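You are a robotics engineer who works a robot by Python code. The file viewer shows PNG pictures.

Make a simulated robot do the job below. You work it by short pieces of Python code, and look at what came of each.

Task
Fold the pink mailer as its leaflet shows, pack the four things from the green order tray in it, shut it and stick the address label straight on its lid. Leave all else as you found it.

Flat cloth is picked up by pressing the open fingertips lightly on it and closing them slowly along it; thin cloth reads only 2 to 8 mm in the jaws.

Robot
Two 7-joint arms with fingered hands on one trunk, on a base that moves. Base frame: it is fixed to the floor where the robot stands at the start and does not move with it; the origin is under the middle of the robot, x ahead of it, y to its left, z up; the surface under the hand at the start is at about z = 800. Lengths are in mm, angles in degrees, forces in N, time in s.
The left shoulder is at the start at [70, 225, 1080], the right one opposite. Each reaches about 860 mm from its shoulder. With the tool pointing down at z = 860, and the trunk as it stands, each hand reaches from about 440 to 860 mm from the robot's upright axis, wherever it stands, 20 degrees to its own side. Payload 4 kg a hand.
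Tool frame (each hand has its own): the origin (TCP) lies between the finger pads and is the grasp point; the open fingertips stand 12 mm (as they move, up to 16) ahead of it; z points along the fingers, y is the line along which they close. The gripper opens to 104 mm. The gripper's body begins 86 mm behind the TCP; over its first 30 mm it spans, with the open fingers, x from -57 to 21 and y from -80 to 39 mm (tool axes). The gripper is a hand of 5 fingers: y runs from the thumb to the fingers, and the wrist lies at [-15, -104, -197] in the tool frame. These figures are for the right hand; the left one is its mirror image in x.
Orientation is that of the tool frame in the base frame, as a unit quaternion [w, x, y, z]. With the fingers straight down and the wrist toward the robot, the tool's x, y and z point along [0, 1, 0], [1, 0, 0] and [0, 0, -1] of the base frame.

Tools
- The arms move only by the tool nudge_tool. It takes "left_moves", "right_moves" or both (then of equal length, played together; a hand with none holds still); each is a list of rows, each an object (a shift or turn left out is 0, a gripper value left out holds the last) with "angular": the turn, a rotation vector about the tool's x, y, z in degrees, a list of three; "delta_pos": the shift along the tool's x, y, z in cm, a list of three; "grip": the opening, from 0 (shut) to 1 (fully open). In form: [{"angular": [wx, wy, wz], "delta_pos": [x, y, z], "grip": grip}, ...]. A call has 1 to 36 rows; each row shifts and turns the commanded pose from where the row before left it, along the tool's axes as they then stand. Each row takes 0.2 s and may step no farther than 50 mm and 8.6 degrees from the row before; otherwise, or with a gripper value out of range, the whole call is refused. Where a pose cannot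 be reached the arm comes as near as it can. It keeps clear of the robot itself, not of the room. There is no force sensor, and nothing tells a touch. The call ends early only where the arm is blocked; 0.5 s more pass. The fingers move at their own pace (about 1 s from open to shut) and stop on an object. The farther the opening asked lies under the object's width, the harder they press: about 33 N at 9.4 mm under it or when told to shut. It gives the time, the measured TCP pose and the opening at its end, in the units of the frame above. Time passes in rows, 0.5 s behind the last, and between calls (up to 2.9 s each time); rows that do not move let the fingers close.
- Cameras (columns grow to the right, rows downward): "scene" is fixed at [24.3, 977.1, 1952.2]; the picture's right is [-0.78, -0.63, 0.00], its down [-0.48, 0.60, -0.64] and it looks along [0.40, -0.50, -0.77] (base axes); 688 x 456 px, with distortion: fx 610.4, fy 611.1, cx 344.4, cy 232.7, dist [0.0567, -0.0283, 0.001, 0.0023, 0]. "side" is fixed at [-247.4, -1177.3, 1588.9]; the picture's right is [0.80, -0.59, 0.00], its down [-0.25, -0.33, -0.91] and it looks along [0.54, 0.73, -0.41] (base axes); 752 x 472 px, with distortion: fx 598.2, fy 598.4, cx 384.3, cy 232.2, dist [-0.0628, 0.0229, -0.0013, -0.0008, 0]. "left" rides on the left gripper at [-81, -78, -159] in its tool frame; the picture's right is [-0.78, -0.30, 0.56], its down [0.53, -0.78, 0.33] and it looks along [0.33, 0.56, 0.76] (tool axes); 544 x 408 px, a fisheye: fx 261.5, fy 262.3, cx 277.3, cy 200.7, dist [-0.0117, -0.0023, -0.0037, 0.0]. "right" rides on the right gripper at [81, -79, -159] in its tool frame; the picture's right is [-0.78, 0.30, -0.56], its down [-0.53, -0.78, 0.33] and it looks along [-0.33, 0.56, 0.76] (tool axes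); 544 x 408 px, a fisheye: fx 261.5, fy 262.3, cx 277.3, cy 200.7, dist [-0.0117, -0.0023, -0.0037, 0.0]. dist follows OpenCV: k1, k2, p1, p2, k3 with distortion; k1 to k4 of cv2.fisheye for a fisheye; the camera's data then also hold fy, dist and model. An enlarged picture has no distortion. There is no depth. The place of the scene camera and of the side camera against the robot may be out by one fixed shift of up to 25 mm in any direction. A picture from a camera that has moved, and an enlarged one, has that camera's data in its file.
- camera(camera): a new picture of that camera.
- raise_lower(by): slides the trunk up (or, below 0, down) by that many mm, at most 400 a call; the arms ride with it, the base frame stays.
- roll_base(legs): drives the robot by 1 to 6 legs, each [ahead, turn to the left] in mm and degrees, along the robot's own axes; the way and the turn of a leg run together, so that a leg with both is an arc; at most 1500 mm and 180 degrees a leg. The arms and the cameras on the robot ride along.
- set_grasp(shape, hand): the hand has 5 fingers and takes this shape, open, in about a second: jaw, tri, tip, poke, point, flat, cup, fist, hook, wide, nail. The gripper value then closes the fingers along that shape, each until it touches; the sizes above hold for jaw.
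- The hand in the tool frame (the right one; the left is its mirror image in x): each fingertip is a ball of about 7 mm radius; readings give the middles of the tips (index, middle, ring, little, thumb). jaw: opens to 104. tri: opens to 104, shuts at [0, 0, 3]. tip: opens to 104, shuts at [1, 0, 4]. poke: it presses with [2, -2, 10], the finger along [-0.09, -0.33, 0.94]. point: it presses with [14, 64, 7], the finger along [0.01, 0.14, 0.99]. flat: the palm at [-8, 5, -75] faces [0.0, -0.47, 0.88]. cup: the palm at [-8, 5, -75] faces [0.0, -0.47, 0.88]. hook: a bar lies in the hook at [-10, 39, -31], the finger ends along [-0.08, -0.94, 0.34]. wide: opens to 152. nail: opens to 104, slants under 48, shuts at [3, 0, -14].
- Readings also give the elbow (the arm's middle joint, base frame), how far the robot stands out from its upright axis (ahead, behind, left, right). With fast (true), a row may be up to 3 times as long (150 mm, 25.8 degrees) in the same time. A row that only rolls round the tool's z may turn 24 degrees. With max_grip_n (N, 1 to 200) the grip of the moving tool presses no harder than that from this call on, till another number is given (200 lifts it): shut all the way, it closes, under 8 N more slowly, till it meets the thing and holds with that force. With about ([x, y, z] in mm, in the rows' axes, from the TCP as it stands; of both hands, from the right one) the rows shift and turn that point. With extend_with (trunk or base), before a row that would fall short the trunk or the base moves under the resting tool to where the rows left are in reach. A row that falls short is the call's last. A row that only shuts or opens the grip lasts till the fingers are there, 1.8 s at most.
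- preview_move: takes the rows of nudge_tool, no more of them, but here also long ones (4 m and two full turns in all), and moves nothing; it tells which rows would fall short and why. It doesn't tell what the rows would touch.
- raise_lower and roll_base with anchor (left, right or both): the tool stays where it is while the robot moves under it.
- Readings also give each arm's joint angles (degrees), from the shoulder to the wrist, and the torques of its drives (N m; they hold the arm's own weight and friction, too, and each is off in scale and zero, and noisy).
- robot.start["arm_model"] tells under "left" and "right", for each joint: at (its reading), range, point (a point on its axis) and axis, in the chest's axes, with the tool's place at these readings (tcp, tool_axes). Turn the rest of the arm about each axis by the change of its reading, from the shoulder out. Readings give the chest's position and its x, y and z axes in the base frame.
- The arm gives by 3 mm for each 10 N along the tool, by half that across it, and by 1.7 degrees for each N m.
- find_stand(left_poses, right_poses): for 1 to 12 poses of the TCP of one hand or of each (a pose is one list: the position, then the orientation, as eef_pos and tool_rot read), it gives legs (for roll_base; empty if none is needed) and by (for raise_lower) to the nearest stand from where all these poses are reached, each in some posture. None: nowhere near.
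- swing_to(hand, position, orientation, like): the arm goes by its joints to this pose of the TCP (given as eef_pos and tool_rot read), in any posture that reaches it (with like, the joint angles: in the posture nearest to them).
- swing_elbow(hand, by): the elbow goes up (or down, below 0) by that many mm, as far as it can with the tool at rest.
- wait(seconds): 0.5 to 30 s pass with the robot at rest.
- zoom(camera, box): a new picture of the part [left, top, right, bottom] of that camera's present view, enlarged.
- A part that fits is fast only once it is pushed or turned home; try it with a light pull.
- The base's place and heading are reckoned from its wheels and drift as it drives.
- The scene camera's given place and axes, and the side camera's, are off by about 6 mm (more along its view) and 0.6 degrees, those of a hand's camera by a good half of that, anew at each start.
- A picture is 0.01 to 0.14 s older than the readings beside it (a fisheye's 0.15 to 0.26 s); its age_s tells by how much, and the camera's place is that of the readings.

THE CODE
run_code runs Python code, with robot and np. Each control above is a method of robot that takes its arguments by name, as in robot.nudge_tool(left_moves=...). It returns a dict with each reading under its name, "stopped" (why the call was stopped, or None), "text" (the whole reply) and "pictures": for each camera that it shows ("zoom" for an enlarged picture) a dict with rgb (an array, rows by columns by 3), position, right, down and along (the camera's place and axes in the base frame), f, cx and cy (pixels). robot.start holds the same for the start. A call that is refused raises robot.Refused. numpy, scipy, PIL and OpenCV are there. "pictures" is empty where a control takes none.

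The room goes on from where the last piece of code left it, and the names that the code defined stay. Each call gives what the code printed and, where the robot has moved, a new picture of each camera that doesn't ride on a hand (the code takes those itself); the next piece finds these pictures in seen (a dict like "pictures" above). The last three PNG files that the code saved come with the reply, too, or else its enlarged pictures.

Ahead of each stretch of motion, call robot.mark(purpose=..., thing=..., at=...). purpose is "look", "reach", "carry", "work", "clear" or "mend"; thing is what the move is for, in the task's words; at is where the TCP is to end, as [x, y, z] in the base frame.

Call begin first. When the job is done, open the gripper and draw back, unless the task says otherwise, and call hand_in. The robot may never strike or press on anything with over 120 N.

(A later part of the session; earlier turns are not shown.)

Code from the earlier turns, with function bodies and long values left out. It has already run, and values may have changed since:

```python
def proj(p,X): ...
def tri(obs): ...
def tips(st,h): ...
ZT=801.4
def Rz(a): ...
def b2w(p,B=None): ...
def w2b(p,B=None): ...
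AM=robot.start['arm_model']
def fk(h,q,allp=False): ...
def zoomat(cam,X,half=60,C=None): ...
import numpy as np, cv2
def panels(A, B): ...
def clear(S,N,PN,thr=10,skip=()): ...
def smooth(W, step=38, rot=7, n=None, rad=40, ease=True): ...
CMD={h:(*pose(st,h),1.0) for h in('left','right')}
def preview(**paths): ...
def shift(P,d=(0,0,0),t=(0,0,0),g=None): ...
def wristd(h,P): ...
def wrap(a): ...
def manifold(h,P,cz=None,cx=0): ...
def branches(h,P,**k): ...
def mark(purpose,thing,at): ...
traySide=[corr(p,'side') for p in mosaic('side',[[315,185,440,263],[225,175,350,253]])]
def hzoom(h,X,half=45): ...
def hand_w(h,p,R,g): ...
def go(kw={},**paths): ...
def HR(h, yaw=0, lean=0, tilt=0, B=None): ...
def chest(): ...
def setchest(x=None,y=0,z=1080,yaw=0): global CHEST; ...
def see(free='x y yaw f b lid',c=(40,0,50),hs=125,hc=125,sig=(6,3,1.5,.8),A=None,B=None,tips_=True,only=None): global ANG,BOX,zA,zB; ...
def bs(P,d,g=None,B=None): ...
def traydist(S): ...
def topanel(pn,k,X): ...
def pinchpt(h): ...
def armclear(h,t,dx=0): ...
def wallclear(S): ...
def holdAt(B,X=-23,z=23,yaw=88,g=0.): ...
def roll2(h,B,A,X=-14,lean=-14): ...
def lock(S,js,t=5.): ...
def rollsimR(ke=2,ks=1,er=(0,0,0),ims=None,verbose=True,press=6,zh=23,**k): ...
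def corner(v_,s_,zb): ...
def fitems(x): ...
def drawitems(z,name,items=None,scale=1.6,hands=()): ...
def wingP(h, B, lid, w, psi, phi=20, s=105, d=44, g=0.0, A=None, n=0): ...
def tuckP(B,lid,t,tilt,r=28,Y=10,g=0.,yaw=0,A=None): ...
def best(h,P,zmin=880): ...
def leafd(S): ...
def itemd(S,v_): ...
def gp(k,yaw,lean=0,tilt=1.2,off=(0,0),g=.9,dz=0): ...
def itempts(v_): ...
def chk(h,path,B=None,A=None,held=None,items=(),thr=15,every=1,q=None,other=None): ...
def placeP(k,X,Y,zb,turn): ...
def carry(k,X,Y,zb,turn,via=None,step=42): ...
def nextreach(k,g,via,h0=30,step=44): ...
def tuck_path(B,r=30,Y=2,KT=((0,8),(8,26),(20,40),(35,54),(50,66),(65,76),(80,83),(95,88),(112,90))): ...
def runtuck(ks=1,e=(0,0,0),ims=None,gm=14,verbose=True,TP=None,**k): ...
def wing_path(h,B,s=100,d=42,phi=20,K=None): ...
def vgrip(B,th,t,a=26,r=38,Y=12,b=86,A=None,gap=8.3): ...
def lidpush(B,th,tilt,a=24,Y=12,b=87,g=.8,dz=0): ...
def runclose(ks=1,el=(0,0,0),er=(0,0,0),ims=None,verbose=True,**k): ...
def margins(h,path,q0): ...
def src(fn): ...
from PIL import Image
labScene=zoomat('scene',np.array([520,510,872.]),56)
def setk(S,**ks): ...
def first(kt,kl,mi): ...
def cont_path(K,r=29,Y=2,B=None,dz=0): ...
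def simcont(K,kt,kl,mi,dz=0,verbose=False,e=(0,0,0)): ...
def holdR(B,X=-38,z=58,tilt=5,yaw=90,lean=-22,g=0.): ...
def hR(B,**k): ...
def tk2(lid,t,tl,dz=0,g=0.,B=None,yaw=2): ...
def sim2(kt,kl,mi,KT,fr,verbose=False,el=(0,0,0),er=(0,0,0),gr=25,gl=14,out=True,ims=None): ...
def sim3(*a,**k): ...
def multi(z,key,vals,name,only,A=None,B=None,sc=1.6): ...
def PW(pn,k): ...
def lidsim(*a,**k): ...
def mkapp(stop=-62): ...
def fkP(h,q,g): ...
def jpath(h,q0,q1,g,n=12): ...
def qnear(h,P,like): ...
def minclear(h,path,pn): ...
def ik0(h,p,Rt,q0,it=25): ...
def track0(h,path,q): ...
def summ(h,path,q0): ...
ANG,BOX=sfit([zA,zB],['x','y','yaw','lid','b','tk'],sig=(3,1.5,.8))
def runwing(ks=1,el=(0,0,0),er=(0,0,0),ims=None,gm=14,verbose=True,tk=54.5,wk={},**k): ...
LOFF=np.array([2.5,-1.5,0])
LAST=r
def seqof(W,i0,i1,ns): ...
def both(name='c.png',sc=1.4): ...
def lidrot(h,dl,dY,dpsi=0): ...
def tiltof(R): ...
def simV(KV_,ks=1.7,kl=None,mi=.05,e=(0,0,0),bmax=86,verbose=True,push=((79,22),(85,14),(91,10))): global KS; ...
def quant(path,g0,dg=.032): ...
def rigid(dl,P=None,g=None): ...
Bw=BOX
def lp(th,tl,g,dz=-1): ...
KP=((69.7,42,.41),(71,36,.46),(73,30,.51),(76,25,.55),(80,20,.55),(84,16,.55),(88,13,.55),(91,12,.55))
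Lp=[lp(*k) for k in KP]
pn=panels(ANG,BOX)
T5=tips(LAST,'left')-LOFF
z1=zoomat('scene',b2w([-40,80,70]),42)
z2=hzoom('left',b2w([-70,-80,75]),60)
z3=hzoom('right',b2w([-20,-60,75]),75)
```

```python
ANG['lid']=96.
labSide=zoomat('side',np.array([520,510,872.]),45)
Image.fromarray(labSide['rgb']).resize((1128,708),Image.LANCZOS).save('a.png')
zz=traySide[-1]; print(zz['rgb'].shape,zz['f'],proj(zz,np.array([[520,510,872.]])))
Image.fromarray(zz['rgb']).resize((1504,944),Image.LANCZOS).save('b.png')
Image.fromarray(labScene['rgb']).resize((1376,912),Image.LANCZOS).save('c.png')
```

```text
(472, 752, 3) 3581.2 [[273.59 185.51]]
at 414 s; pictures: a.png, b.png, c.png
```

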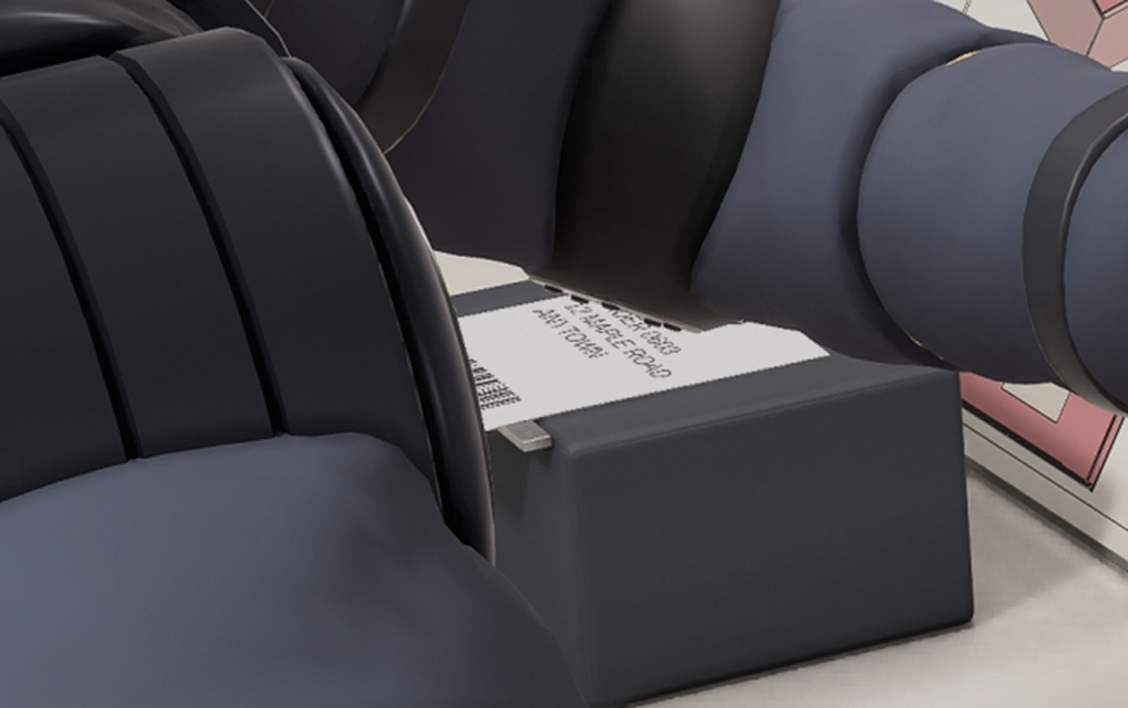

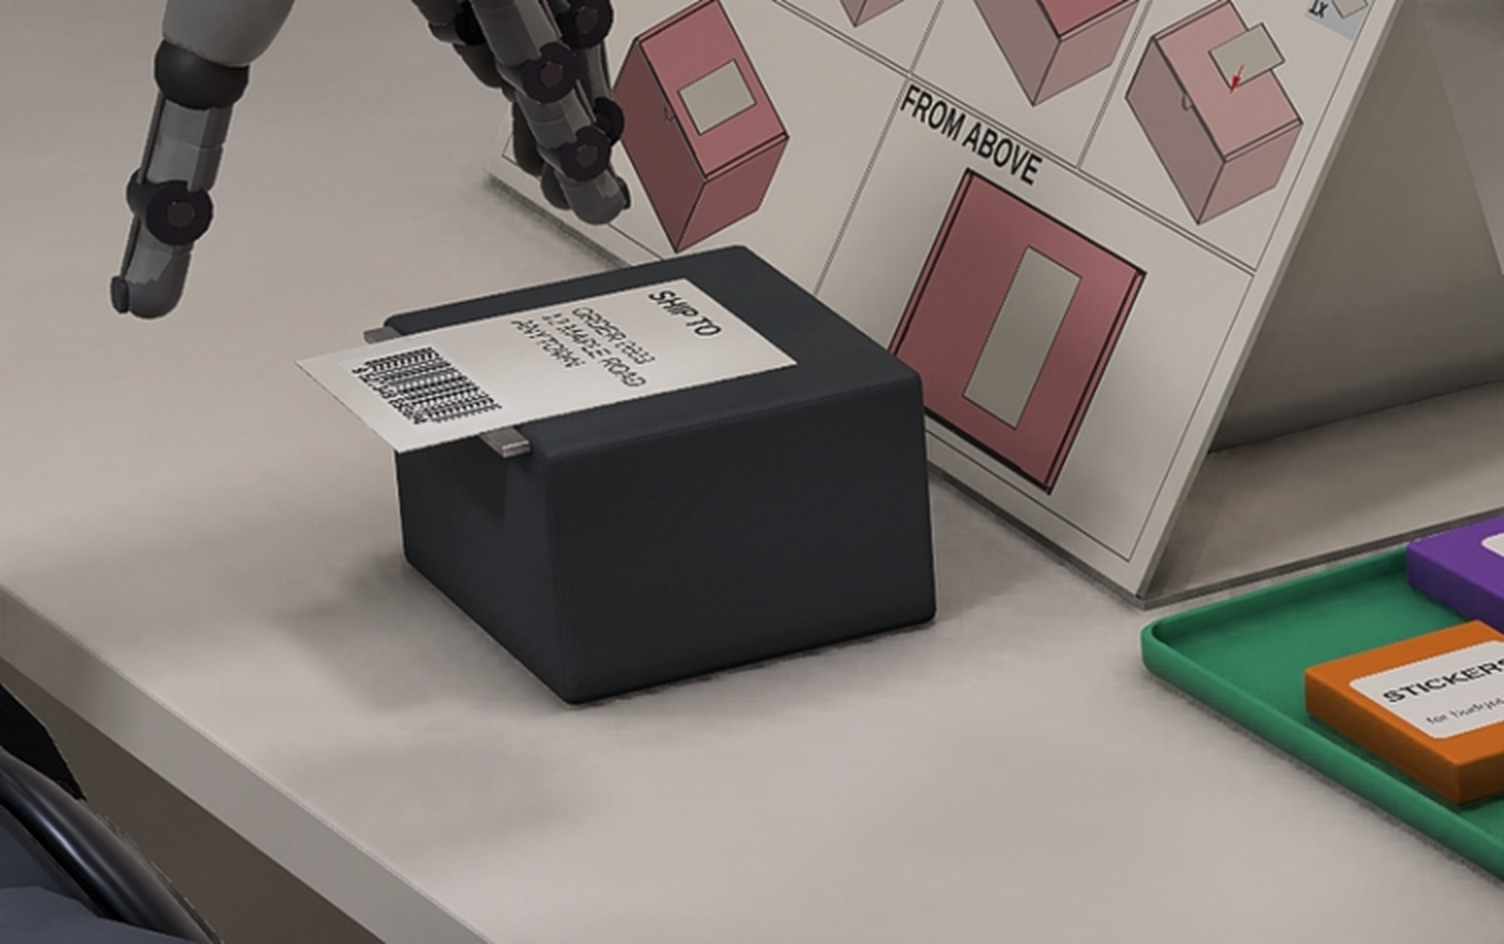

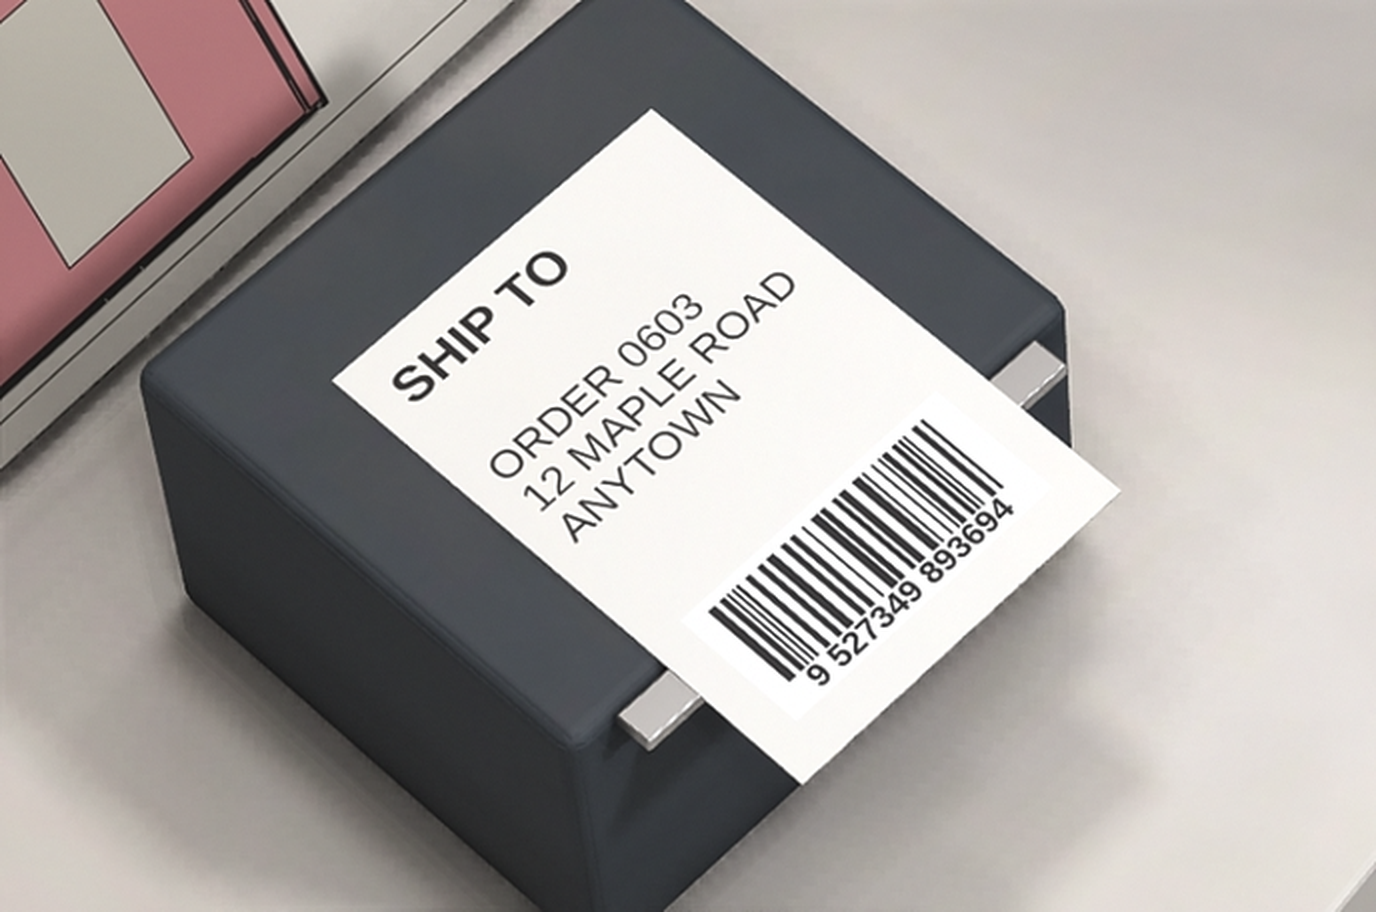

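```python
print(zz['position'],labSide['position'])
def px(p,s): return (np.array(p,float)+.5)/s-.5
sc_={'FL':(332,380),'FR':(651,109),'NR':(1121,490),'NL':(803,785)}; sd_={'FL':(686,278),'FR':(797,364),'NR':(394,451),'NL':(296,360)}
LC={}
for k in sc_:
    r_=tri([(labScene,px(sc_[k],2)),(zz,px(sd_[k],2))]); print(k,r_); LC[k]=np.array(r_[0] if isinstance(r_,tuple) else r_)
print('FR now',tri([(labScene,px(sc_['FR'],2)),(labSide,px((831,356),1.5))]))
print('bar R',tri([(labScene,px((1064,365),2)),(zz,px((502,447),2))]),tri([(labScene,px((1034,341),2)),(zz,px((529,441),2))]))
for a,b in(('NL','FL'),('NR','FR'),('NR','NL'),('FR','FL')):
    d=LC[b]-LC[a]; print(a,b,np.linalg.norm(d).round(1),np.degrees(np.arctan2(d[1],d[0])).round(2),d[2].round(1))
```

```text
[ -254.59 -1171.18  1592.46] [ -254.69 -1171.18  1592.46]
FL (array([577.21, 539.1 , 877.06]), array([0.2, 0.2]))
FR (array([571.64, 463.28, 876.99]), array([0.2, 0.2]))
NR (array([457.34, 472.04, 876.71]), array([0.5, 0.5]))
NL (array([463.41, 547.75, 876.35]), array([0.5, 0.5]))
FR now (array([571.93, 463.03, 876.52]), array([0.2, 0.2]))
bar R (array([481.45, 458.47, 876.21]), array([0.1, 0.1])) (array([488.8 , 457.85, 876.21]), array([0.1, 0.1]))
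NL FL 114.1 -4.34 0.7
NR FR 114.6 -4.39 0.3
NR NL 75.9 85.42 -0.4
FR FL 76.0 85.8 0.1
at 414 s; pictures: none, as the robot has not moved
```

```python
LZ=876.7; LYAW=-4.37; LN=np.r_[(LC['NL'][:2]+LC['NR'][:2])/2,LZ]; Lu=Rz(LYAW)[:,0]; Lv=Rz(LYAW)[:,1]
BL=dict(c=LN,yaw=LYAW)
def labP(tilt,d=14,v=-2,dz=0,g=0.):
    R=HR('left',0,0,tilt,BL); X=LN+Lu*d+Lv*v+[0,0,dz]; return (X-R@[0,-1,3.5],R,g)
S1,N1=hand_w('left',np.zeros(3),np.eye(3),0.); print([(n,s.round().tolist()) for n,s in zip(N1,S1) if n[:2] in('th','ix','wr','ca')])
def tabd(S):
    # distance of spheres to the table slab (front edge through (437,-387), yaw 2.1)
    u=(S[:,:2]-[437,-387])@Rz(2.1)[:2,0]; dx=np.maximum(-u,0); dz=np.maximum(S[:,2]-ZT,0); return (np.hypot(dx,dz)-S[:,3])
for tilt in(60,70,80,90):
    P=labP(tilt,g=.3); S1,N1=hand_w('left',*P); d=tabd(S1); print(tilt,N1[int(d.argmin())],d.min().round(),int(wristd('left',P)),branches('left',P))
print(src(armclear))
```

```text
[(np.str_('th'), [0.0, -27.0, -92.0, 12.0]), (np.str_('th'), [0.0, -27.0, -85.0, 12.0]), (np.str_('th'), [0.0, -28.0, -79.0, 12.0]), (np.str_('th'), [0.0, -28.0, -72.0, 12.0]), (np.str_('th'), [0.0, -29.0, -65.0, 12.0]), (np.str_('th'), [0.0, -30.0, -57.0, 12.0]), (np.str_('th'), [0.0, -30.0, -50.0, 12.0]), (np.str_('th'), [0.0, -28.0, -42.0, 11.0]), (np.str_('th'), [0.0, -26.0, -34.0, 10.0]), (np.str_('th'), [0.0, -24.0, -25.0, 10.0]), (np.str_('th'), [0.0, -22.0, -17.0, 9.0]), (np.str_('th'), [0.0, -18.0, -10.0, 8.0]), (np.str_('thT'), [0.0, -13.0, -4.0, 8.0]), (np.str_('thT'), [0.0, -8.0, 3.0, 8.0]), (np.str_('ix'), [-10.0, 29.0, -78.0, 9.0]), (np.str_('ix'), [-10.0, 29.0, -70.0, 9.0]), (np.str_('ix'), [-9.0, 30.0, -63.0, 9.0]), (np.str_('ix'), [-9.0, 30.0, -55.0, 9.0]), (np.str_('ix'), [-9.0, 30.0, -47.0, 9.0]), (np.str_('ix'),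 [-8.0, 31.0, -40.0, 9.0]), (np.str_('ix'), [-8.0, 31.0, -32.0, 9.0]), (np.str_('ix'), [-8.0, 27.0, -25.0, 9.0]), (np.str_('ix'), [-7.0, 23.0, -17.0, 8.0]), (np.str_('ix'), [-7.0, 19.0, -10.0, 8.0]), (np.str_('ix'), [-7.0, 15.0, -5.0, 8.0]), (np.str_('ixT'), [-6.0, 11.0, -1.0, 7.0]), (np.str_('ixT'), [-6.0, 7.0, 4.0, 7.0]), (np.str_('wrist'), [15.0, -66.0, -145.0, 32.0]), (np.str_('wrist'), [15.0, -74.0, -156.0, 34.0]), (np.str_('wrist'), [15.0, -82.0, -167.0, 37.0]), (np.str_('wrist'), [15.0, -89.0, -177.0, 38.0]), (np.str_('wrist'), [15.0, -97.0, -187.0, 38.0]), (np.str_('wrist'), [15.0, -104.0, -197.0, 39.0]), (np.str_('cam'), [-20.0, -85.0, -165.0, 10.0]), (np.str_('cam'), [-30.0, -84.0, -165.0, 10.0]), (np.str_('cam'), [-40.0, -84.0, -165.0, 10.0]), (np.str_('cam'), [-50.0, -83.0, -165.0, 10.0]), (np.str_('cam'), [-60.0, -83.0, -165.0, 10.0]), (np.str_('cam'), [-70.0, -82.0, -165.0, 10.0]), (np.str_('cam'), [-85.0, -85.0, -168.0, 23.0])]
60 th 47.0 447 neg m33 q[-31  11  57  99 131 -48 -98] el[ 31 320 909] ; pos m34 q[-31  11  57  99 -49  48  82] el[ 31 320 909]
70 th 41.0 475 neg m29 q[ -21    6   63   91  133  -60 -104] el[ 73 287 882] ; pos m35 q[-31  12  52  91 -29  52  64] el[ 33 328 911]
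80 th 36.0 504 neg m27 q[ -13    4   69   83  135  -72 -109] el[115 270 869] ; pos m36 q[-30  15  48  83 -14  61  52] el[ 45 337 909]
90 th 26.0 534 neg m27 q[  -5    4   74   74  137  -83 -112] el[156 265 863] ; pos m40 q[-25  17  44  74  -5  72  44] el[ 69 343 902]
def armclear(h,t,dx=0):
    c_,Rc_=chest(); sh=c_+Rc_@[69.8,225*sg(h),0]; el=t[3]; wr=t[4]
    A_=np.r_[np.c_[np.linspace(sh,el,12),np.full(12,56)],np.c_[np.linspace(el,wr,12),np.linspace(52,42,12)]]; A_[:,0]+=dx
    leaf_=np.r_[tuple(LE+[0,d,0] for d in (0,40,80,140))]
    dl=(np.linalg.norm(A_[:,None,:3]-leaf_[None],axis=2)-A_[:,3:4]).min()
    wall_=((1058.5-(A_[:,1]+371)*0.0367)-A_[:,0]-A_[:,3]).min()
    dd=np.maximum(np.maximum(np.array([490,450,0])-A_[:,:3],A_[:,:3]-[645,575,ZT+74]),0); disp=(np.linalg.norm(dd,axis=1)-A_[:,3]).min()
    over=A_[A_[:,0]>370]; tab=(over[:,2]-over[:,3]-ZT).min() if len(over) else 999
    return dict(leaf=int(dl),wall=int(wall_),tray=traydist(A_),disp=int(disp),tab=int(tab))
at 414 s; pictures: none, as the robot has not moved
```

```python
def RL(tilt,yaw): return HR('left',0,0,tilt,dict(c=LN,yaw=yaw))
TILT=72
pick=labP(TILT,g=.3); prepick=bs(pick,(-55,0,6),B=BL)
up=shift(CMD['left'],(0,0,40))
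qL=np.array(LAST['left_joint angles'],float)
def armrep(h,T_,path):
    c_,Rc_=chest(); out={}
    for row in T_:
        pts=fk(h,row[:7],True)[2]@Rc_.T+c_; a=armclear(h,(row[:7],0,0,pts[3],pts[5]))
        for k,v_ in a.items(): out[k]=min(out.get(k,999),v_)
    print(out)
def dispd(S):
    L_=(S[:,:3]-LN)@Rz(LYAW); dd=np.maximum(np.maximum(np.array([25,-62,-80])-L_,L_-[140,62,0]),0); return (np.linalg.norm(dd,axis=1)-S[:,3])
for w1,w2 in((((560,180,955),45,0),((440,410,925),66,0)),(((560,170,950),45,15),((440,410,925),66,10)),(((580,150,950),30,-10),((470,400,950),50,-10))):
    W=[up,(np.array(w1[0],float),RL(*w1[1:]),.45),(np.array(w2[0],float),RL(*w2[1:]),.35),prepick,pick]
    path=smooth(W,step=42,rot=8,rad=70); T_=summ('left',[CMD['left']]+path,qL); armrep('left',T_,path); print(int(min(dispd(hand_w('left',*P)[0]).min() for P in path[:-3])),int(min(tabd(hand_w('left',*P)[0]).min() for P in path)))
    print(T_[::7].round().astype(int))
```

```text
left margins [82. 45. 39.  1. 76.  4.  1.] q6 -111.0 -82.0 err 17.9 elz 1021.0 |ely| 272.0 end [  18.   86. -104.   90.  -85. -105.  171.   18.  232.  541. 1150.]
{'leaf': 255, 'wall': 513, 'tray': 200, 'disp': 134, 'tab': 163}
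46 40
[[  56   22  -75  104   12  -86   76    0  449  280 1021]
 [  57   31  -75  120    7  -92   78    0  440  334 1034]
 [  50   48  -79  135  -11  -91   85    0  390  418 1043]
 [  42   66  -84  142  -33  -85   97    0  319  493 1078]
 [  31   83  -91  142  -58  -82  117    0  253  535 1139]
 [  23   93  -99  133  -78  -90  138    0  223  545 1186]
 [  18   94 -105  118  -88 -102  156    0  218  546 1193]
 [  16   88 -108   94  -86 -111  171   11  227  543 1159]]
left margins [88. 45. 33.  2. 78.  4.  1.] q6 -111.0 -86.0 err 18.0 elz 1021.0 |ely| 272.0 end [  24.   86. -110.   90.  -85. -106.  171.   18.  234.  541. 1150.]
{'leaf': 255, 'wall': 513, 'tray': 200, 'disp': 130, 'tab': 163}
47 40
[[  56   22  -75  104   12  -86   76    0  449  280 1021]
 [  57   29  -76  119    6  -96   80    0  443  321 1031]
 [  52   41  -82  132  -13 -104   88    0  410  383 1030]
 [  46   54  -89  139  -33 -108   95    0  362  446 1044]
 [  38   71  -98  142  -52 -103  109    0  295  508 1089]
 [  30   85 -105  136  -70 -102  128    0  242  539 1148]
 [  25   92 -111  121  -82 -106  149    0  221  545 1180]
 [  22   88 -114   94  -86 -111  171   10  228  543 1159]]
left margins [89. 37. 32.  1. 72.  6.  1.] q6 -109.0 -55.0 err 18.0 elz 1021.0 |ely| 272.0 end [  25.   86. -111.   90.  -85. -106.  171.   18.  234.  541. 1151.]
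{'leaf': 255, 'wall': 513, 'tray': 200, 'disp': 139, 'tab': 163}
41 40
[[  56   22  -75  104   12  -86   76    0  449  280 1021]
 [  57   33  -73  119   12  -89   76    0  439  340 1039]
 [  51   52  -73  134    3  -81   79    0  383  437 1059]
 [  43   75  -74  142  -11  -66   90    0  297  516 1116]
 [  33   96  -80  143  -41  -55  117    5  219  545 1205]
 [  28  109  -92  136  -74  -60  148    0  181  540 1266]
 [  25  106 -105  120  -91  -81  165    0  188  543 1253]
 [  23   89 -115   94  -87 -109  171   12  226  544 1164]]
at 414 s; pictures: none, as the robot has not moved
```

```python
def labP(tilt,d=14,v=-2,dz=0,g=0.,dy=0):
    R=RL(tilt,LYAW+dy); X=LN+Lu*d+Lv*v+[0,0,dz]; return (X-R@[0,-1,3.5],R,g)
import io,contextlib
for tilt in(50,60,70):
    for dy in(-15,0,15,30):
        pick=labP(tilt,g=.3,dy=dy); prepick=bs(pick,(-55,0,6),B=BL)
        W=[up,(np.array((580,170,940.)),RL(tilt*.7,dy*.4),.45),(np.array((460,410,925.)),RL(tilt*.95,dy*.8),.35),prepick,pick]
        path=smooth(W,step=42,rot=8,rad=70); print(tilt,dy,end=' '); T_=summ('left',[CMD['left']]+path,qL)
```

```text
50 -15 left margins [38. 38. 46.  2. 66. 25.  1.] q6 -90.0 -58.0 err 58.9 elz 1021.0 |ely| 272.0 end [ -28.  102.  -61.   93.  -95.  -88.  171.   59.  257.  535. 1233.]
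50 0 left margins [86. 40. 41.  1. 76. 24.  1.] q6 -91.0 -69.0 err 17.3 elz 1021.0 |ely| 272.0 end [  24.  102. -104.  105.  -87.  -77.  171.   17.  200.  545. 1232.]
50 15 left margins [85. 43. 42.  1. 92. 21.  9.] q6 -94.0 -82.0 err 14.9 elz 1021.0 |ely| 272.0 end [  22.  100. -101.  114.  -69.  -82.  163.    0.  206.  545. 1226.]
50 30 left margins [ 86.  45.  44.   1. 108.  15.  18.] q6 -100.0 -86.0 err 16.7 elz 1021.0 |ely| 272.0 end [  23.   97.  -99.  121.  -52.  -90.  152.    0.  214.  546. 1207.]
60 -15 left margins [62. 44. 45.  4. 65. 17.  1.] q6 -98.0 -66.0 err 59.7 elz 1021.0 |ely| 272.0 end [  -4.   94.  -81.   87.  -99.  -93.  171.   60.  227.  544. 1193.]
60 0 left margins [84. 45. 40.  3. 76. 19.  1.] q6 -96.0 -77.0 err 15.9 elz 1021.0 |ely| 272.0 end [  21.   95. -105.   99.  -87.  -91.  171.   16.  216.  546. 1196.]
60 15 left margins [84. 45. 40.  3. 90. 15.  8.] q6 -100.0 -86.0 err 0.0 elz 1021.0 |ely| 272.0 end [  21.   94. -104.  108.  -72.  -95.  163.    0.  219.  546. 1190.]
60 30 left margins [ 86.  45.  42.   3. 103.   7.  18.] q6 -108.0 -86.0 err 0.0 elz 1021.0 |ely| 272.0 end [  23.   90. -102.  115.  -57. -102.  153.    0.  228.  544. 1171.]
70 -15 left margins [80. 45. 41.  7. 65.  7.  1.] q6 -108.0 -72.0 err 61.3 elz 1021.0 |ely| 272.0 end [  21.   87. -106.   80.  -98. -103.  171.   61.  232.  542. 1154.]
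70 0 left margins [82. 45. 39.  7. 76.  7.  1.] q6 -108.0 -83.0 err 17.3 elz 1021.0 |ely| 272.0 end [  19.   88. -105.   92.  -86. -103.  171.   17.  229.  542. 1158.]
70 15 left margins [84. 45. 39.  7. 87.  3.  8.] q6 -112.0 -86.0 err 0.0 elz 1021.0 |ely| 272.0 end [  21.   87. -106.  101.  -73. -106.  164.    0.  233.  541. 1152.]
70 30 left margins [68. 45. 44.  7. 97.  1. 19.] q6 -114.0 -86.0 err 16.1 elz 1021.0 |ely| 272.0 end [   5.   84.  -85.  108.  -63. -111.  152.    0.  230.  539. 1134.]
at 414 s; pictures: none, as the robot has not moved
```

```python
def swingrep(h,q0,q1,n=12,held=None,pn=None,show=True):
    c_,Rc_=chest(); rows=[]
    for t in np.linspace(0,1,n+1):
        q=q0+(q1-q0)*t; P=fkP(h,q,.3); pts=fk(h,q,True)[2]@Rc_.T+c_; S1,N1=hand_w(h,*P)
        if held is not None: S1=np.r_[S1,np.c_[held@P[1].T+P[0],np.zeros(len(held))]]; N1=list(N1)+['it']*len(held)
        a=armclear(h,(q,0,0,pts[3],pts[5])); box_=min([999]+[float(s.split()[-1]) for s in clear(S1,N1,pn or panels(ANG,BOX),200)])
        rows.append((box_,dispd(S1).min(),tabd(S1).min(),leafd(S1),traydist(S1),a['disp'],a['tab']))
        if show: print(P[0].round(),'z',P[1][:,2].round(2),'box,disp,tab,leaf,tray,armdisp,armtab',np.round(rows[-1]),'el',pts[3].round())
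    return np.array(rows).min(0).round()
pick=labP(72,g=.3); pp=bs(pick,(-70,0,25),B=BL)
q0=track0('left',[CMD['left'],shift(CMD['left'],(-10,10,60))],qL)[-1,:7]
for like in([-31,12,52,91,-29,52,64],[-40,25,35,100,-20,45,60],[-20,5,70,100,-50,55,85]):
    q1=qnear('left',pp,np.array(like,float)); print(q0.round(),q1.round(),swingrep('left',q0,q1,show=like[0]==-31))
```

```text
[620. -52. 943.] z [ 0.21 -0.03 -0.98] box,disp,tab,leaf,tray,armdisp,armtab [ 55. 454. 127. 420. 213. 181. 186.] el [ 461.  285. 1044.]
[637. -88. 962.] z [ 0.22 -0.3  -0.93] box,disp,tab,leaf,tray,armdisp,armtab [ 64. 467. 144. 435. 246. 162. 150.] el [ 440.  283. 1008.]
[663. -98. 985.] z [ 0.26 -0.51 -0.82] box,disp,tab,leaf,tray,armdisp,armtab [ 86. 441. 166. 423. 258. 152. 116.] el [414. 282. 974.]
[ 695.  -80. 1004.] z [ 0.34 -0.66 -0.67] box,disp,tab,leaf,tray,armdisp,armtab [105. 402. 184. 389. 238. 153.  86.] el [383. 283. 944.]
[ 725.  -35. 1013.] z [ 0.45 -0.72 -0.53] box,disp,tab,leaf,tray,armdisp,armtab [112. 352. 192. 341. 202. 166.  91.] el [347. 285. 918.]
[ 746.   31. 1008.] z [ 0.58 -0.71 -0.4 ] box,disp,tab,leaf,tray,armdisp,armtab [105. 291. 182. 274. 156. 187.  80.] el [308. 287. 897.]
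[751. 112. 991.] z [ 0.7  -0.64 -0.3 ] box,disp,tab,leaf,tray,armdisp,armtab [103. 224. 140. 197. 117. 182.  77.] el [265. 290. 881.]
[735. 199. 967.] z [ 0.81 -0.54 -0.24] box,disp,tab,leaf,tray,armdisp,armtab [ 96. 155.  96. 122.  86. 149.  59.] el [220. 294. 872.]
[698. 285. 941.] z [ 0.89 -0.42 -0.2 ] box,disp,tab,leaf,tray,armdisp,armtab [56. 85. 56. 62. 70. 89. 42.] el [173. 298. 869.]
[641. 362. 919.] z [ 0.93 -0.3  -0.19] box,disp,tab,leaf,tray,armdisp,armtab [24. 18. 24. 58. 50. 51. 20.] el [125. 302. 874.]
[569. 427. 904.] z [ 0.96 -0.2  -0.21] box,disp,tab,leaf,tray,armdisp,armtab [ 23.   7.  23. 118.  73.  94. 999.] el [ 78. 306. 886.]
[488. 477. 899.] z [ 0.96 -0.13 -0.24] box,disp,tab,leaf,tray,armdisp,armtab [ 59.  -8.  59. 190. 160. 176. 999.] el [ 32. 308. 905.]
[401. 512. 904.] z [ 0.95 -0.07 -0.31] box,disp,tab,leaf,tray,armdisp,armtab [ 70.  80.  70. 274. 251. 264. 999.] el [-11. 310. 930.]
[ 61.  23. -72. 111.  18. -93.  74.] [-39.   8.  59.  96. -24.  59.  66.] [23. -8. 23. 58. 50. 51. 20.]
[ 61.  23. -72. 111.  18. -93.  74.] [-45.  12.  52.  96. -12.  56.  57.] [ 7. -2.  7. 57. 18. 69.  3.]
[ 61.  23. -72. 111.  18. -93.  74.] [-24.   1.  73.  96. -46.  68.  81.] [ 38.  14.  38.  54. 114.  20.  29.]
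at 414 s; pictures: none, as the robot has not moved
```

```python
up=shift(CMD['left'],(-10,10,45)); M_=manifold('left',up)
pick=labP(76,g=.3); prepick=bs(pick,(-55,0,8),B=BL)
for zt in(960,920,895):
    q0=min([(q,el) for q,el in M_ if el[1]>120 and q[5]<0 and q[2]<10],key=lambda a:abs(a[1][2]-zt))[0]
    for w1,w2 in((((560,170,945),60,0),((440,410,920),74,0)),(((580,150,950),50,-15),((450,400,930),70,-15))):
        W=[up,(np.array(w1[0],float),RL(*w1[1:]),.45),(np.array(w2[0],float),RL(*w2[1:]),.35),prepick,pick]
        path=smooth(W,step=42,rot=8,rad=70); print(zt,q0.round(),end=' '); T_=summ('left',[up]+path,q0)
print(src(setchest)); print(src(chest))
```

```text
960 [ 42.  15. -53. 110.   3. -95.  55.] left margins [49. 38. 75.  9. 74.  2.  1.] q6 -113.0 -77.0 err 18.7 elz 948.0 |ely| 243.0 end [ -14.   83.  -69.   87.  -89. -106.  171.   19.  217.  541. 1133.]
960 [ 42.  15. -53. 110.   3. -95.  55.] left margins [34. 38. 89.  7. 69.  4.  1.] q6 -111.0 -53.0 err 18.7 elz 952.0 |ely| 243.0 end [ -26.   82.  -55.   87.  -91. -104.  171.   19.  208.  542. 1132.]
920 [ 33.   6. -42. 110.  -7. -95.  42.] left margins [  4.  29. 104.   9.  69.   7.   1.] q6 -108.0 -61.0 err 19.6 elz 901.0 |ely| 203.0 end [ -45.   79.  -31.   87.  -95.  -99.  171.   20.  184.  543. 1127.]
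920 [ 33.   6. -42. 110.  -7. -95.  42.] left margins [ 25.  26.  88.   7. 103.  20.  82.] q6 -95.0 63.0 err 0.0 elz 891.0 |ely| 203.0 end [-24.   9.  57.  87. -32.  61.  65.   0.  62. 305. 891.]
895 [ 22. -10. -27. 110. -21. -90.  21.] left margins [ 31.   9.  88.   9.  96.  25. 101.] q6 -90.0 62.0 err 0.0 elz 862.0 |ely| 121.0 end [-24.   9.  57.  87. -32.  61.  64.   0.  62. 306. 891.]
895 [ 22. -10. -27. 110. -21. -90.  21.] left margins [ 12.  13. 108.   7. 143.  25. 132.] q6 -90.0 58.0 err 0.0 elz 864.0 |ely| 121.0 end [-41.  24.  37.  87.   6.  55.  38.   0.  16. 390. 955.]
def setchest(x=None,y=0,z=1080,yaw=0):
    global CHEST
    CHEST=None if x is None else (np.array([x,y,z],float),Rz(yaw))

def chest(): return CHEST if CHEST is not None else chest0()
at 414 s; pictures: none, as the robot has not moved
```

```python
def negbest(h,P):
    M=manifold(h,P)
    if M is None: return 'unreach'
    rg=np.array(AM[h]['range']); b=None
    for q,el in M:
        for qq in (q,wrap(np.r_[q[:4],q[4]+180,-q[5],q[6]+180])):
            if qq[5]>0 or qq[6]<0: continue
            m=np.minimum(qq-rg[:,0],rg[:,1]-qq).min()
            if b is None or m>b[0]: b=(round(m),qq.round().astype(int).tolist(),el.round().astype(int).tolist())
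    return b
def placeP(tilt,dy=0,zl=28,g=0.):
    R=HR('left',0,0,tilt,dict(c=BOX['c'],yaw=BOX['yaw']+dy)); X=b2w([-34.5,0,81+zl]); return (X-R@[0,-1,3.5],R,g)
for x,y,z,yw in((68,8,1190,-8.9),(68,8,1080,-8.9),(68,8,1190,16),(68,8,1080,16),(68,8,1130,26),(-30,23,1080,-8.9),(-30,23,1190,-8.9)):
    setchest(x,y,z,yw); print((x,y,z,yw),'pick',negbest('left',labP(75)),'place',negbest('left',placeP(75)))
setchest()
```

```text
(68, 8, 1190, -8.9) pick (-4, [-30, 83, -50, 88, -91, -103, 176], [205, 544, 1135]) place (39, [39, 16, -82, 83, -74, -76, 110], [387, 257, 942])
(68, 8, 1080, -8.9) pick (-4, [173, 76, 101, 107, -84, -108, 176], [233, 539, 1139]) place (42, [42, 19, -73, 100, -66, -72, 92], [402, 271, 848])
(68, 8, 1190, 16) pick (-2, [73, 59, -147, 84, -84, -94, 174], [157, 556, 1123]) place (11, [46, -12, -96, 57, -75, -66, 122], [317, 219, 968])
(68, 8, 1080, 16) pick (0, [94, 78, -146, 103, -94, -73, 172], [62, 574, 1069]) place (15, [50, -8, -85, 77, -66, -61, 102], [330, 247, 872])
(68, 8, 1130, 26) pick (-2, [76, 59, -130, 91, -93, -74, 174], [66, 565, 1074]) place (2, [39, -21, -82, 59, -87, -50, 116], [265, 202, 898])
(-30, 23, 1080, -8.9) pick (-3, [171, 80, 121, 102, -81, -91, 175], [141, 556, 1117]) place (38, [66, 15, -95, 78, -48, -76, 112], [376, 253, 948])
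(-30, 23, 1190, -8.9) pick (-4, [-17, 77, -45, 83, -95, -84, 176], [112, 551, 1104]) place (31, [51, 8, -88, 59, -67, -71, 124], [333, 220, 985])
at 414 s; pictures: none, as the robot has not moved
```

```python
Pp=shift(CMD['left'],(0,0,-4.5))
mark('work','pink mailer lid',Pp[0])
r=go(left=[Pp,Pp,Pp],kw=dict(max_grip_n=15))
z1=zoomat('scene',b2w([-40,80,70]),42); multi(z1,'lid',(91,94.7,98),'a.png',['lid'])
print(np.round(LAST['left_joint torques'],1))
```

```text
t 414.6 rows 3 chest [67.4, 7.4, 1190.2]
left at [632.  -62.6 879.7] err [ 2.1 -0.9  1.1] rot err [ 0.  -0.9  0.2] open 57.1 q [ 56.  21. -76. 104.  11. -85.  76.] elbow [ 451.  279. 1017.]
right at [ 575.9 -321.7  967. ] err [-0.4 -1.2  0.6] rot err [ 0.  -0.2  0. ] open 37.6 q [  4.  53. -24. 126.  -9. -46. 140.] elbow [  92. -486.  991.]
[10.   1.6  3.   0.8  0.2  0.2 -0. ]
at 415 s; pictures: scene, side, a.png
```

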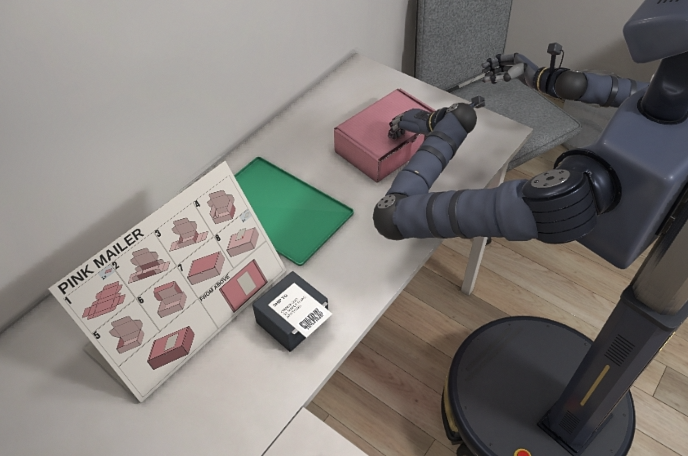

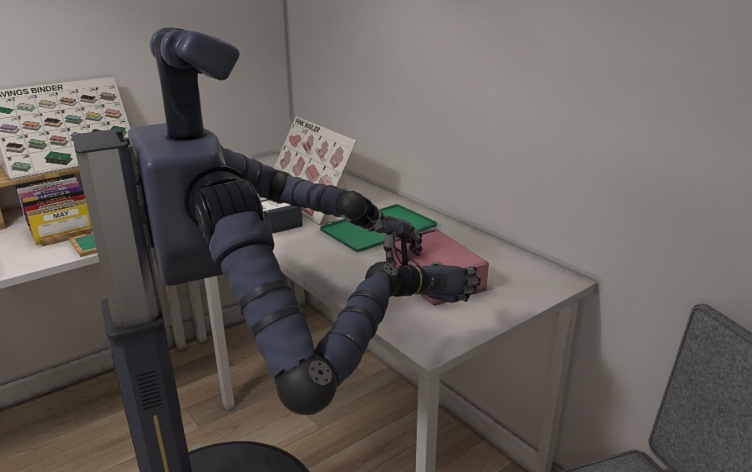

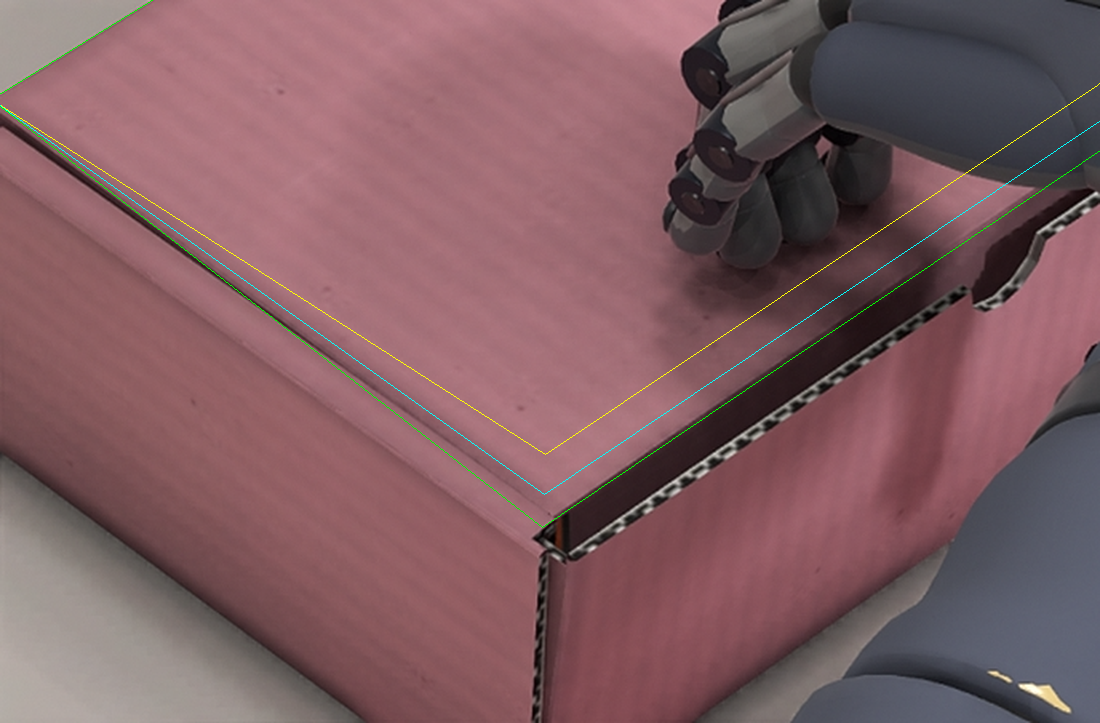

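```python
P_=CMD['left']; Lp=[shift(P_,(0,0,6)),shift(P_,(-1,1,18)),shift(P_,(-4,4,36)),shift(P_,(-8,10,60))]
mark('clear','pink mailer lid',Lp[-1][0])
r=go(left=Lp,kw=dict(max_grip_n=15))
z1=zoomat('scene',b2w([-40,80,70]),42); multi(z1,'lid',(91,94.7,98),'a.png',['lid'])
z2=zoomat('scene',b2w([0,0,60]),75); Image.fromarray(z2['rgb']).resize((1101,730),Image.LANCZOS).save('b.png')
z3=hzoom('right',b2w([-20,-60,75]),75); Image.fromarray(z3['rgb']).resize((1088,816),Image.LANCZOS).save('c.png')
```

```text
t 415.9 rows 4 chest [67.9, 7.5, 1190.6]
left at [623.9 -51.5 936.8] err [ 2.   0.2 -1.8] rot err [-0.1 -0.5  0. ] open 56.8 q [ 60.  23. -72. 110.  17. -92.  74.] elbow [ 460.  285. 1042.]
right at [ 576.3 -321.5  966.9] err [ 0.  -1.   0.5] rot err [ 0.  -0.2  0. ] open 37.6 q [  4.  53. -24. 126.  -9. -46. 140.] elbow [  94. -489.  988.]
at 416 s; pictures: scene, side, a.png, b.png, c.png
```

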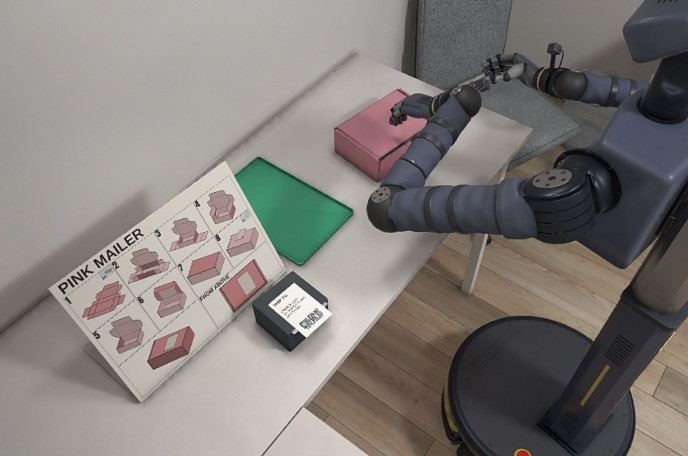

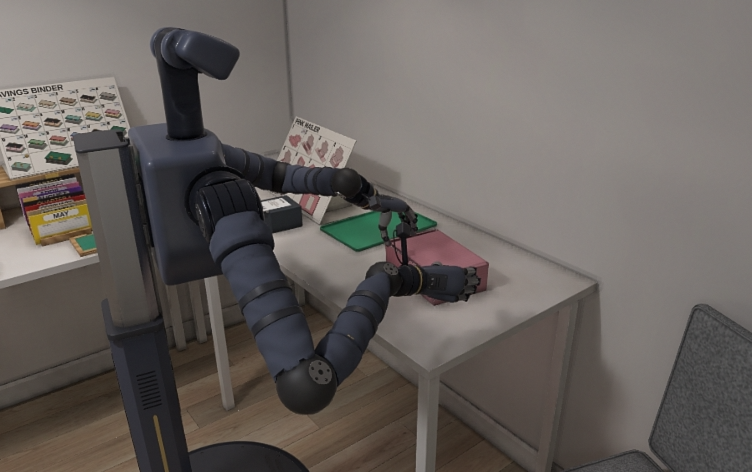

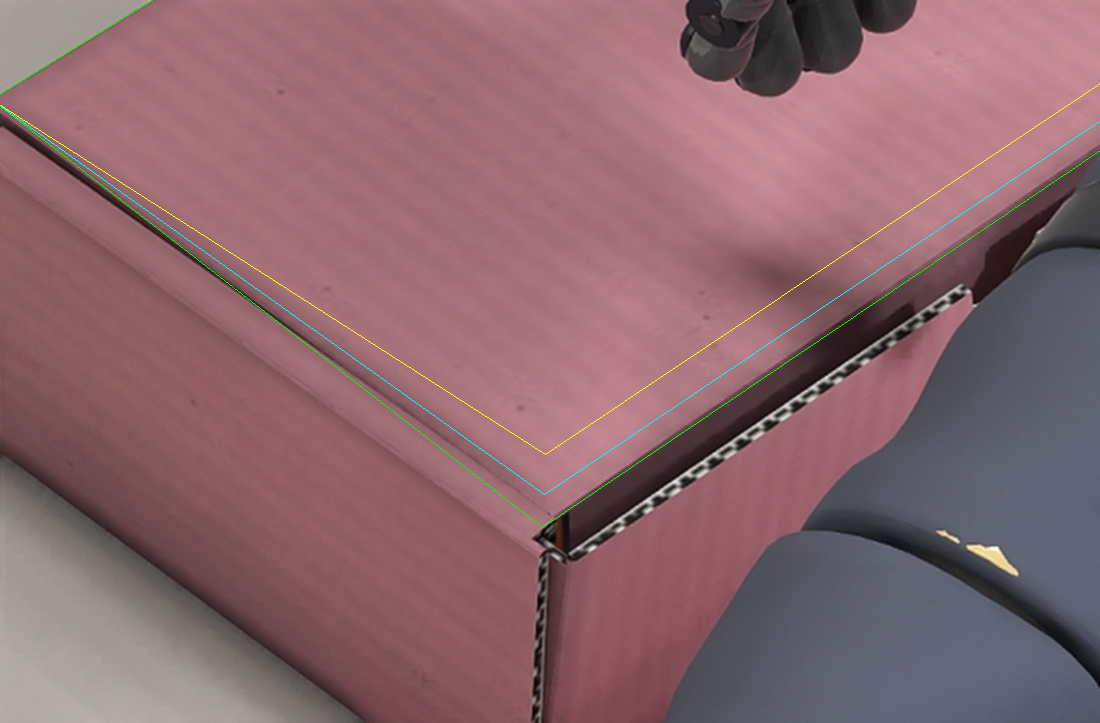

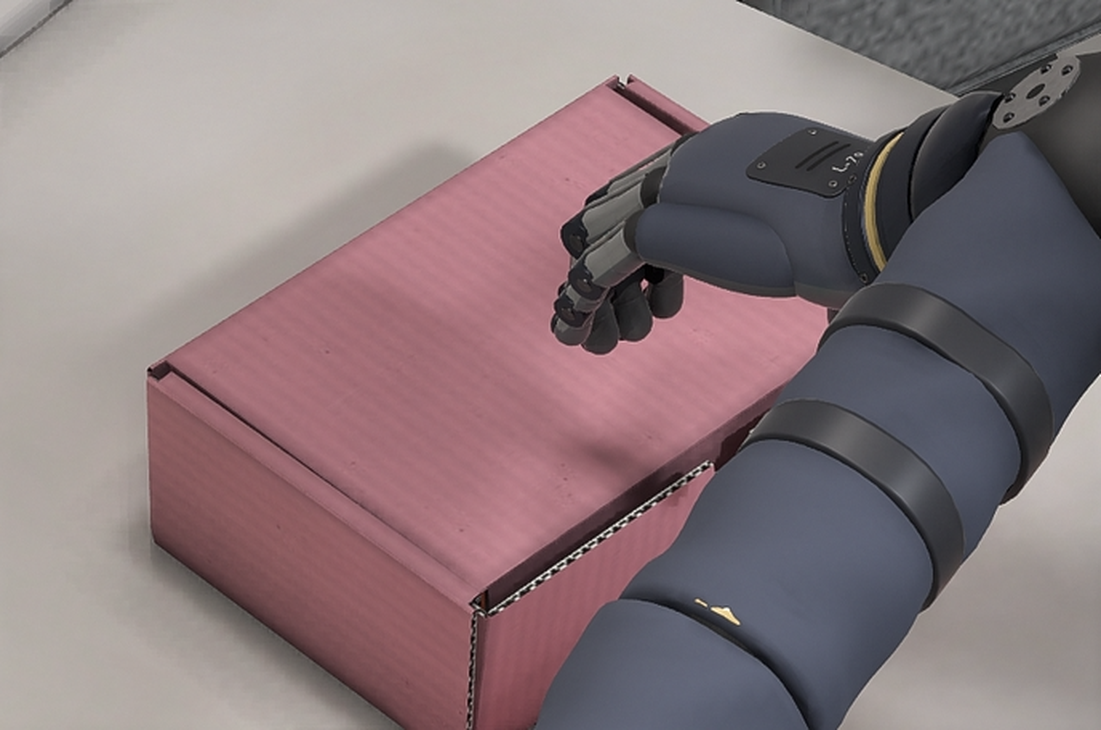

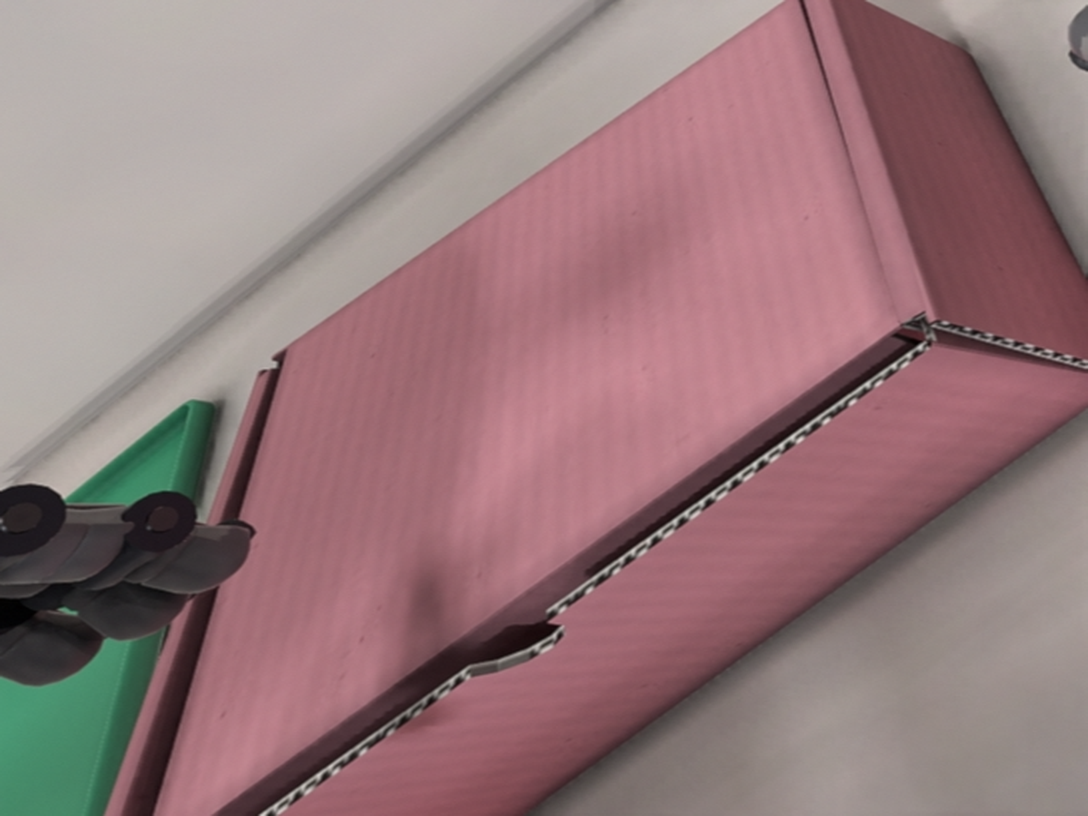

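```python
ANG['lid']=96.3
qL=np.array(LAST['left_joint angles'],float)
TILT=78
pick=labP(TILT,g=.3); prepick=bs(pick,(-45,0,8),B=BL)
res_=[]
for d_ in((-75,0,70),(-75,0,110),(-90,-30,110),(-70,-40,130),(-100,0,60)):
  for tl in(78,60):
    pp=(pick[0]+d_,RL(tl,LYAW),.3); Mq=[]
    for q,el in manifold('left',pp)[::3]:
        for qq in(q,wrap(np.r_[q[:4],q[4]+180,-q[5],q[6]+180])):
            rg=np.array(AM['left']['range']); 
            if np.minimum(qq-rg[:,0],rg[:,1]-qq).min()>12 and el[1]>270 and el[2]<1000: Mq.append(qq)
    for q1 in Mq[::2]:
        m=swingrep('left',qL,q1,n=10,show=False); res_.append((m.min(),d_,tl,q1.round(),m))
res_.sort(key=lambda a:-a[0])
for a in res_[:14]: print(a[1:])
```

```text
((-75, 0, 70), 60, array([-37.,   4.,  71., 111., -52.,  55.,  96.]), array([ 49.,  58.,  89.,  91., 141.,  74.,  80.]))
((-75, 0, 70), 60, array([-28.,   2.,  78., 111., -61.,  63., 103.]), array([ 49.,  72., 105., 105., 169.,  80.,  78.]))
((-75, 0, 70), 60, array([-40.,   5.,  69., 111., -47.,  52.,  93.]), array([ 49.,  50.,  84.,  84., 126.,  75.,  77.]))
((-75, 0, 70), 60, array([-32.,   3.,  75., 111., -57.,  59., 100.]), array([ 49.,  66.,  97., 101., 159.,  76.,  74.]))
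((-75, 0, 110), 78, array([-30.,   2.,  72., 107., -36.,  60.,  84.]), array([ 49.,  49.,  78.,  91., 145.,  67.,  73.]))
((-75, 0, 110), 60, array([-52.,  11.,  66., 116., -34.,  42.,  89.]), array([ 49.,  61.,  89.,  87., 104.,  86.,  80.]))
((-75, 0, 110), 60, array([-44.,   8.,  71., 116., -46.,  48.,  98.]), array([ 49.,  76., 108.,  97., 144.,  83.,  89.]))
((-75, 0, 110), 60, array([-36.,   5.,  76., 116., -56.,  55., 106.]), array([ 49.,  84., 121., 103., 172.,  87.,  93.]))
((-75, 0, 110), 60, array([-26.,   3.,  82., 116., -65.,  64., 112.]), array([ 49.,  99., 121., 125., 193., 100.,  80.]))
((-75, 0, 110), 60, array([-50.,  10.,  67., 116., -37.,  43.,  91.]), array([ 49.,  67.,  93.,  89., 114.,  85.,  84.]))
((-75, 0, 110), 60, array([-42.,   7.,  72., 116., -48.,  49., 100.]), array([ 49.,  78., 111.,  97., 151.,  83.,  86.]))
((-75, 0, 110), 60, array([-33.,   5.,  77., 116., -58.,  57., 107.]), array([ 49.,  87., 121., 106., 177.,  89.,  95.]))
((-75, 0, 110), 60, array([-24.,   3.,  84., 116., -66.,  66., 113.]), array([ 49., 103., 121., 135., 199., 103.,  83.]))
((-90, -30, 110), 60, array([-52.,   4.,  67., 121., -37.,  43.,  90.]), array([ 49.,  78.,  96., 109., 125., 108.,  86.]))
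at 416 s; pictures: none, as the robot has not moved
```

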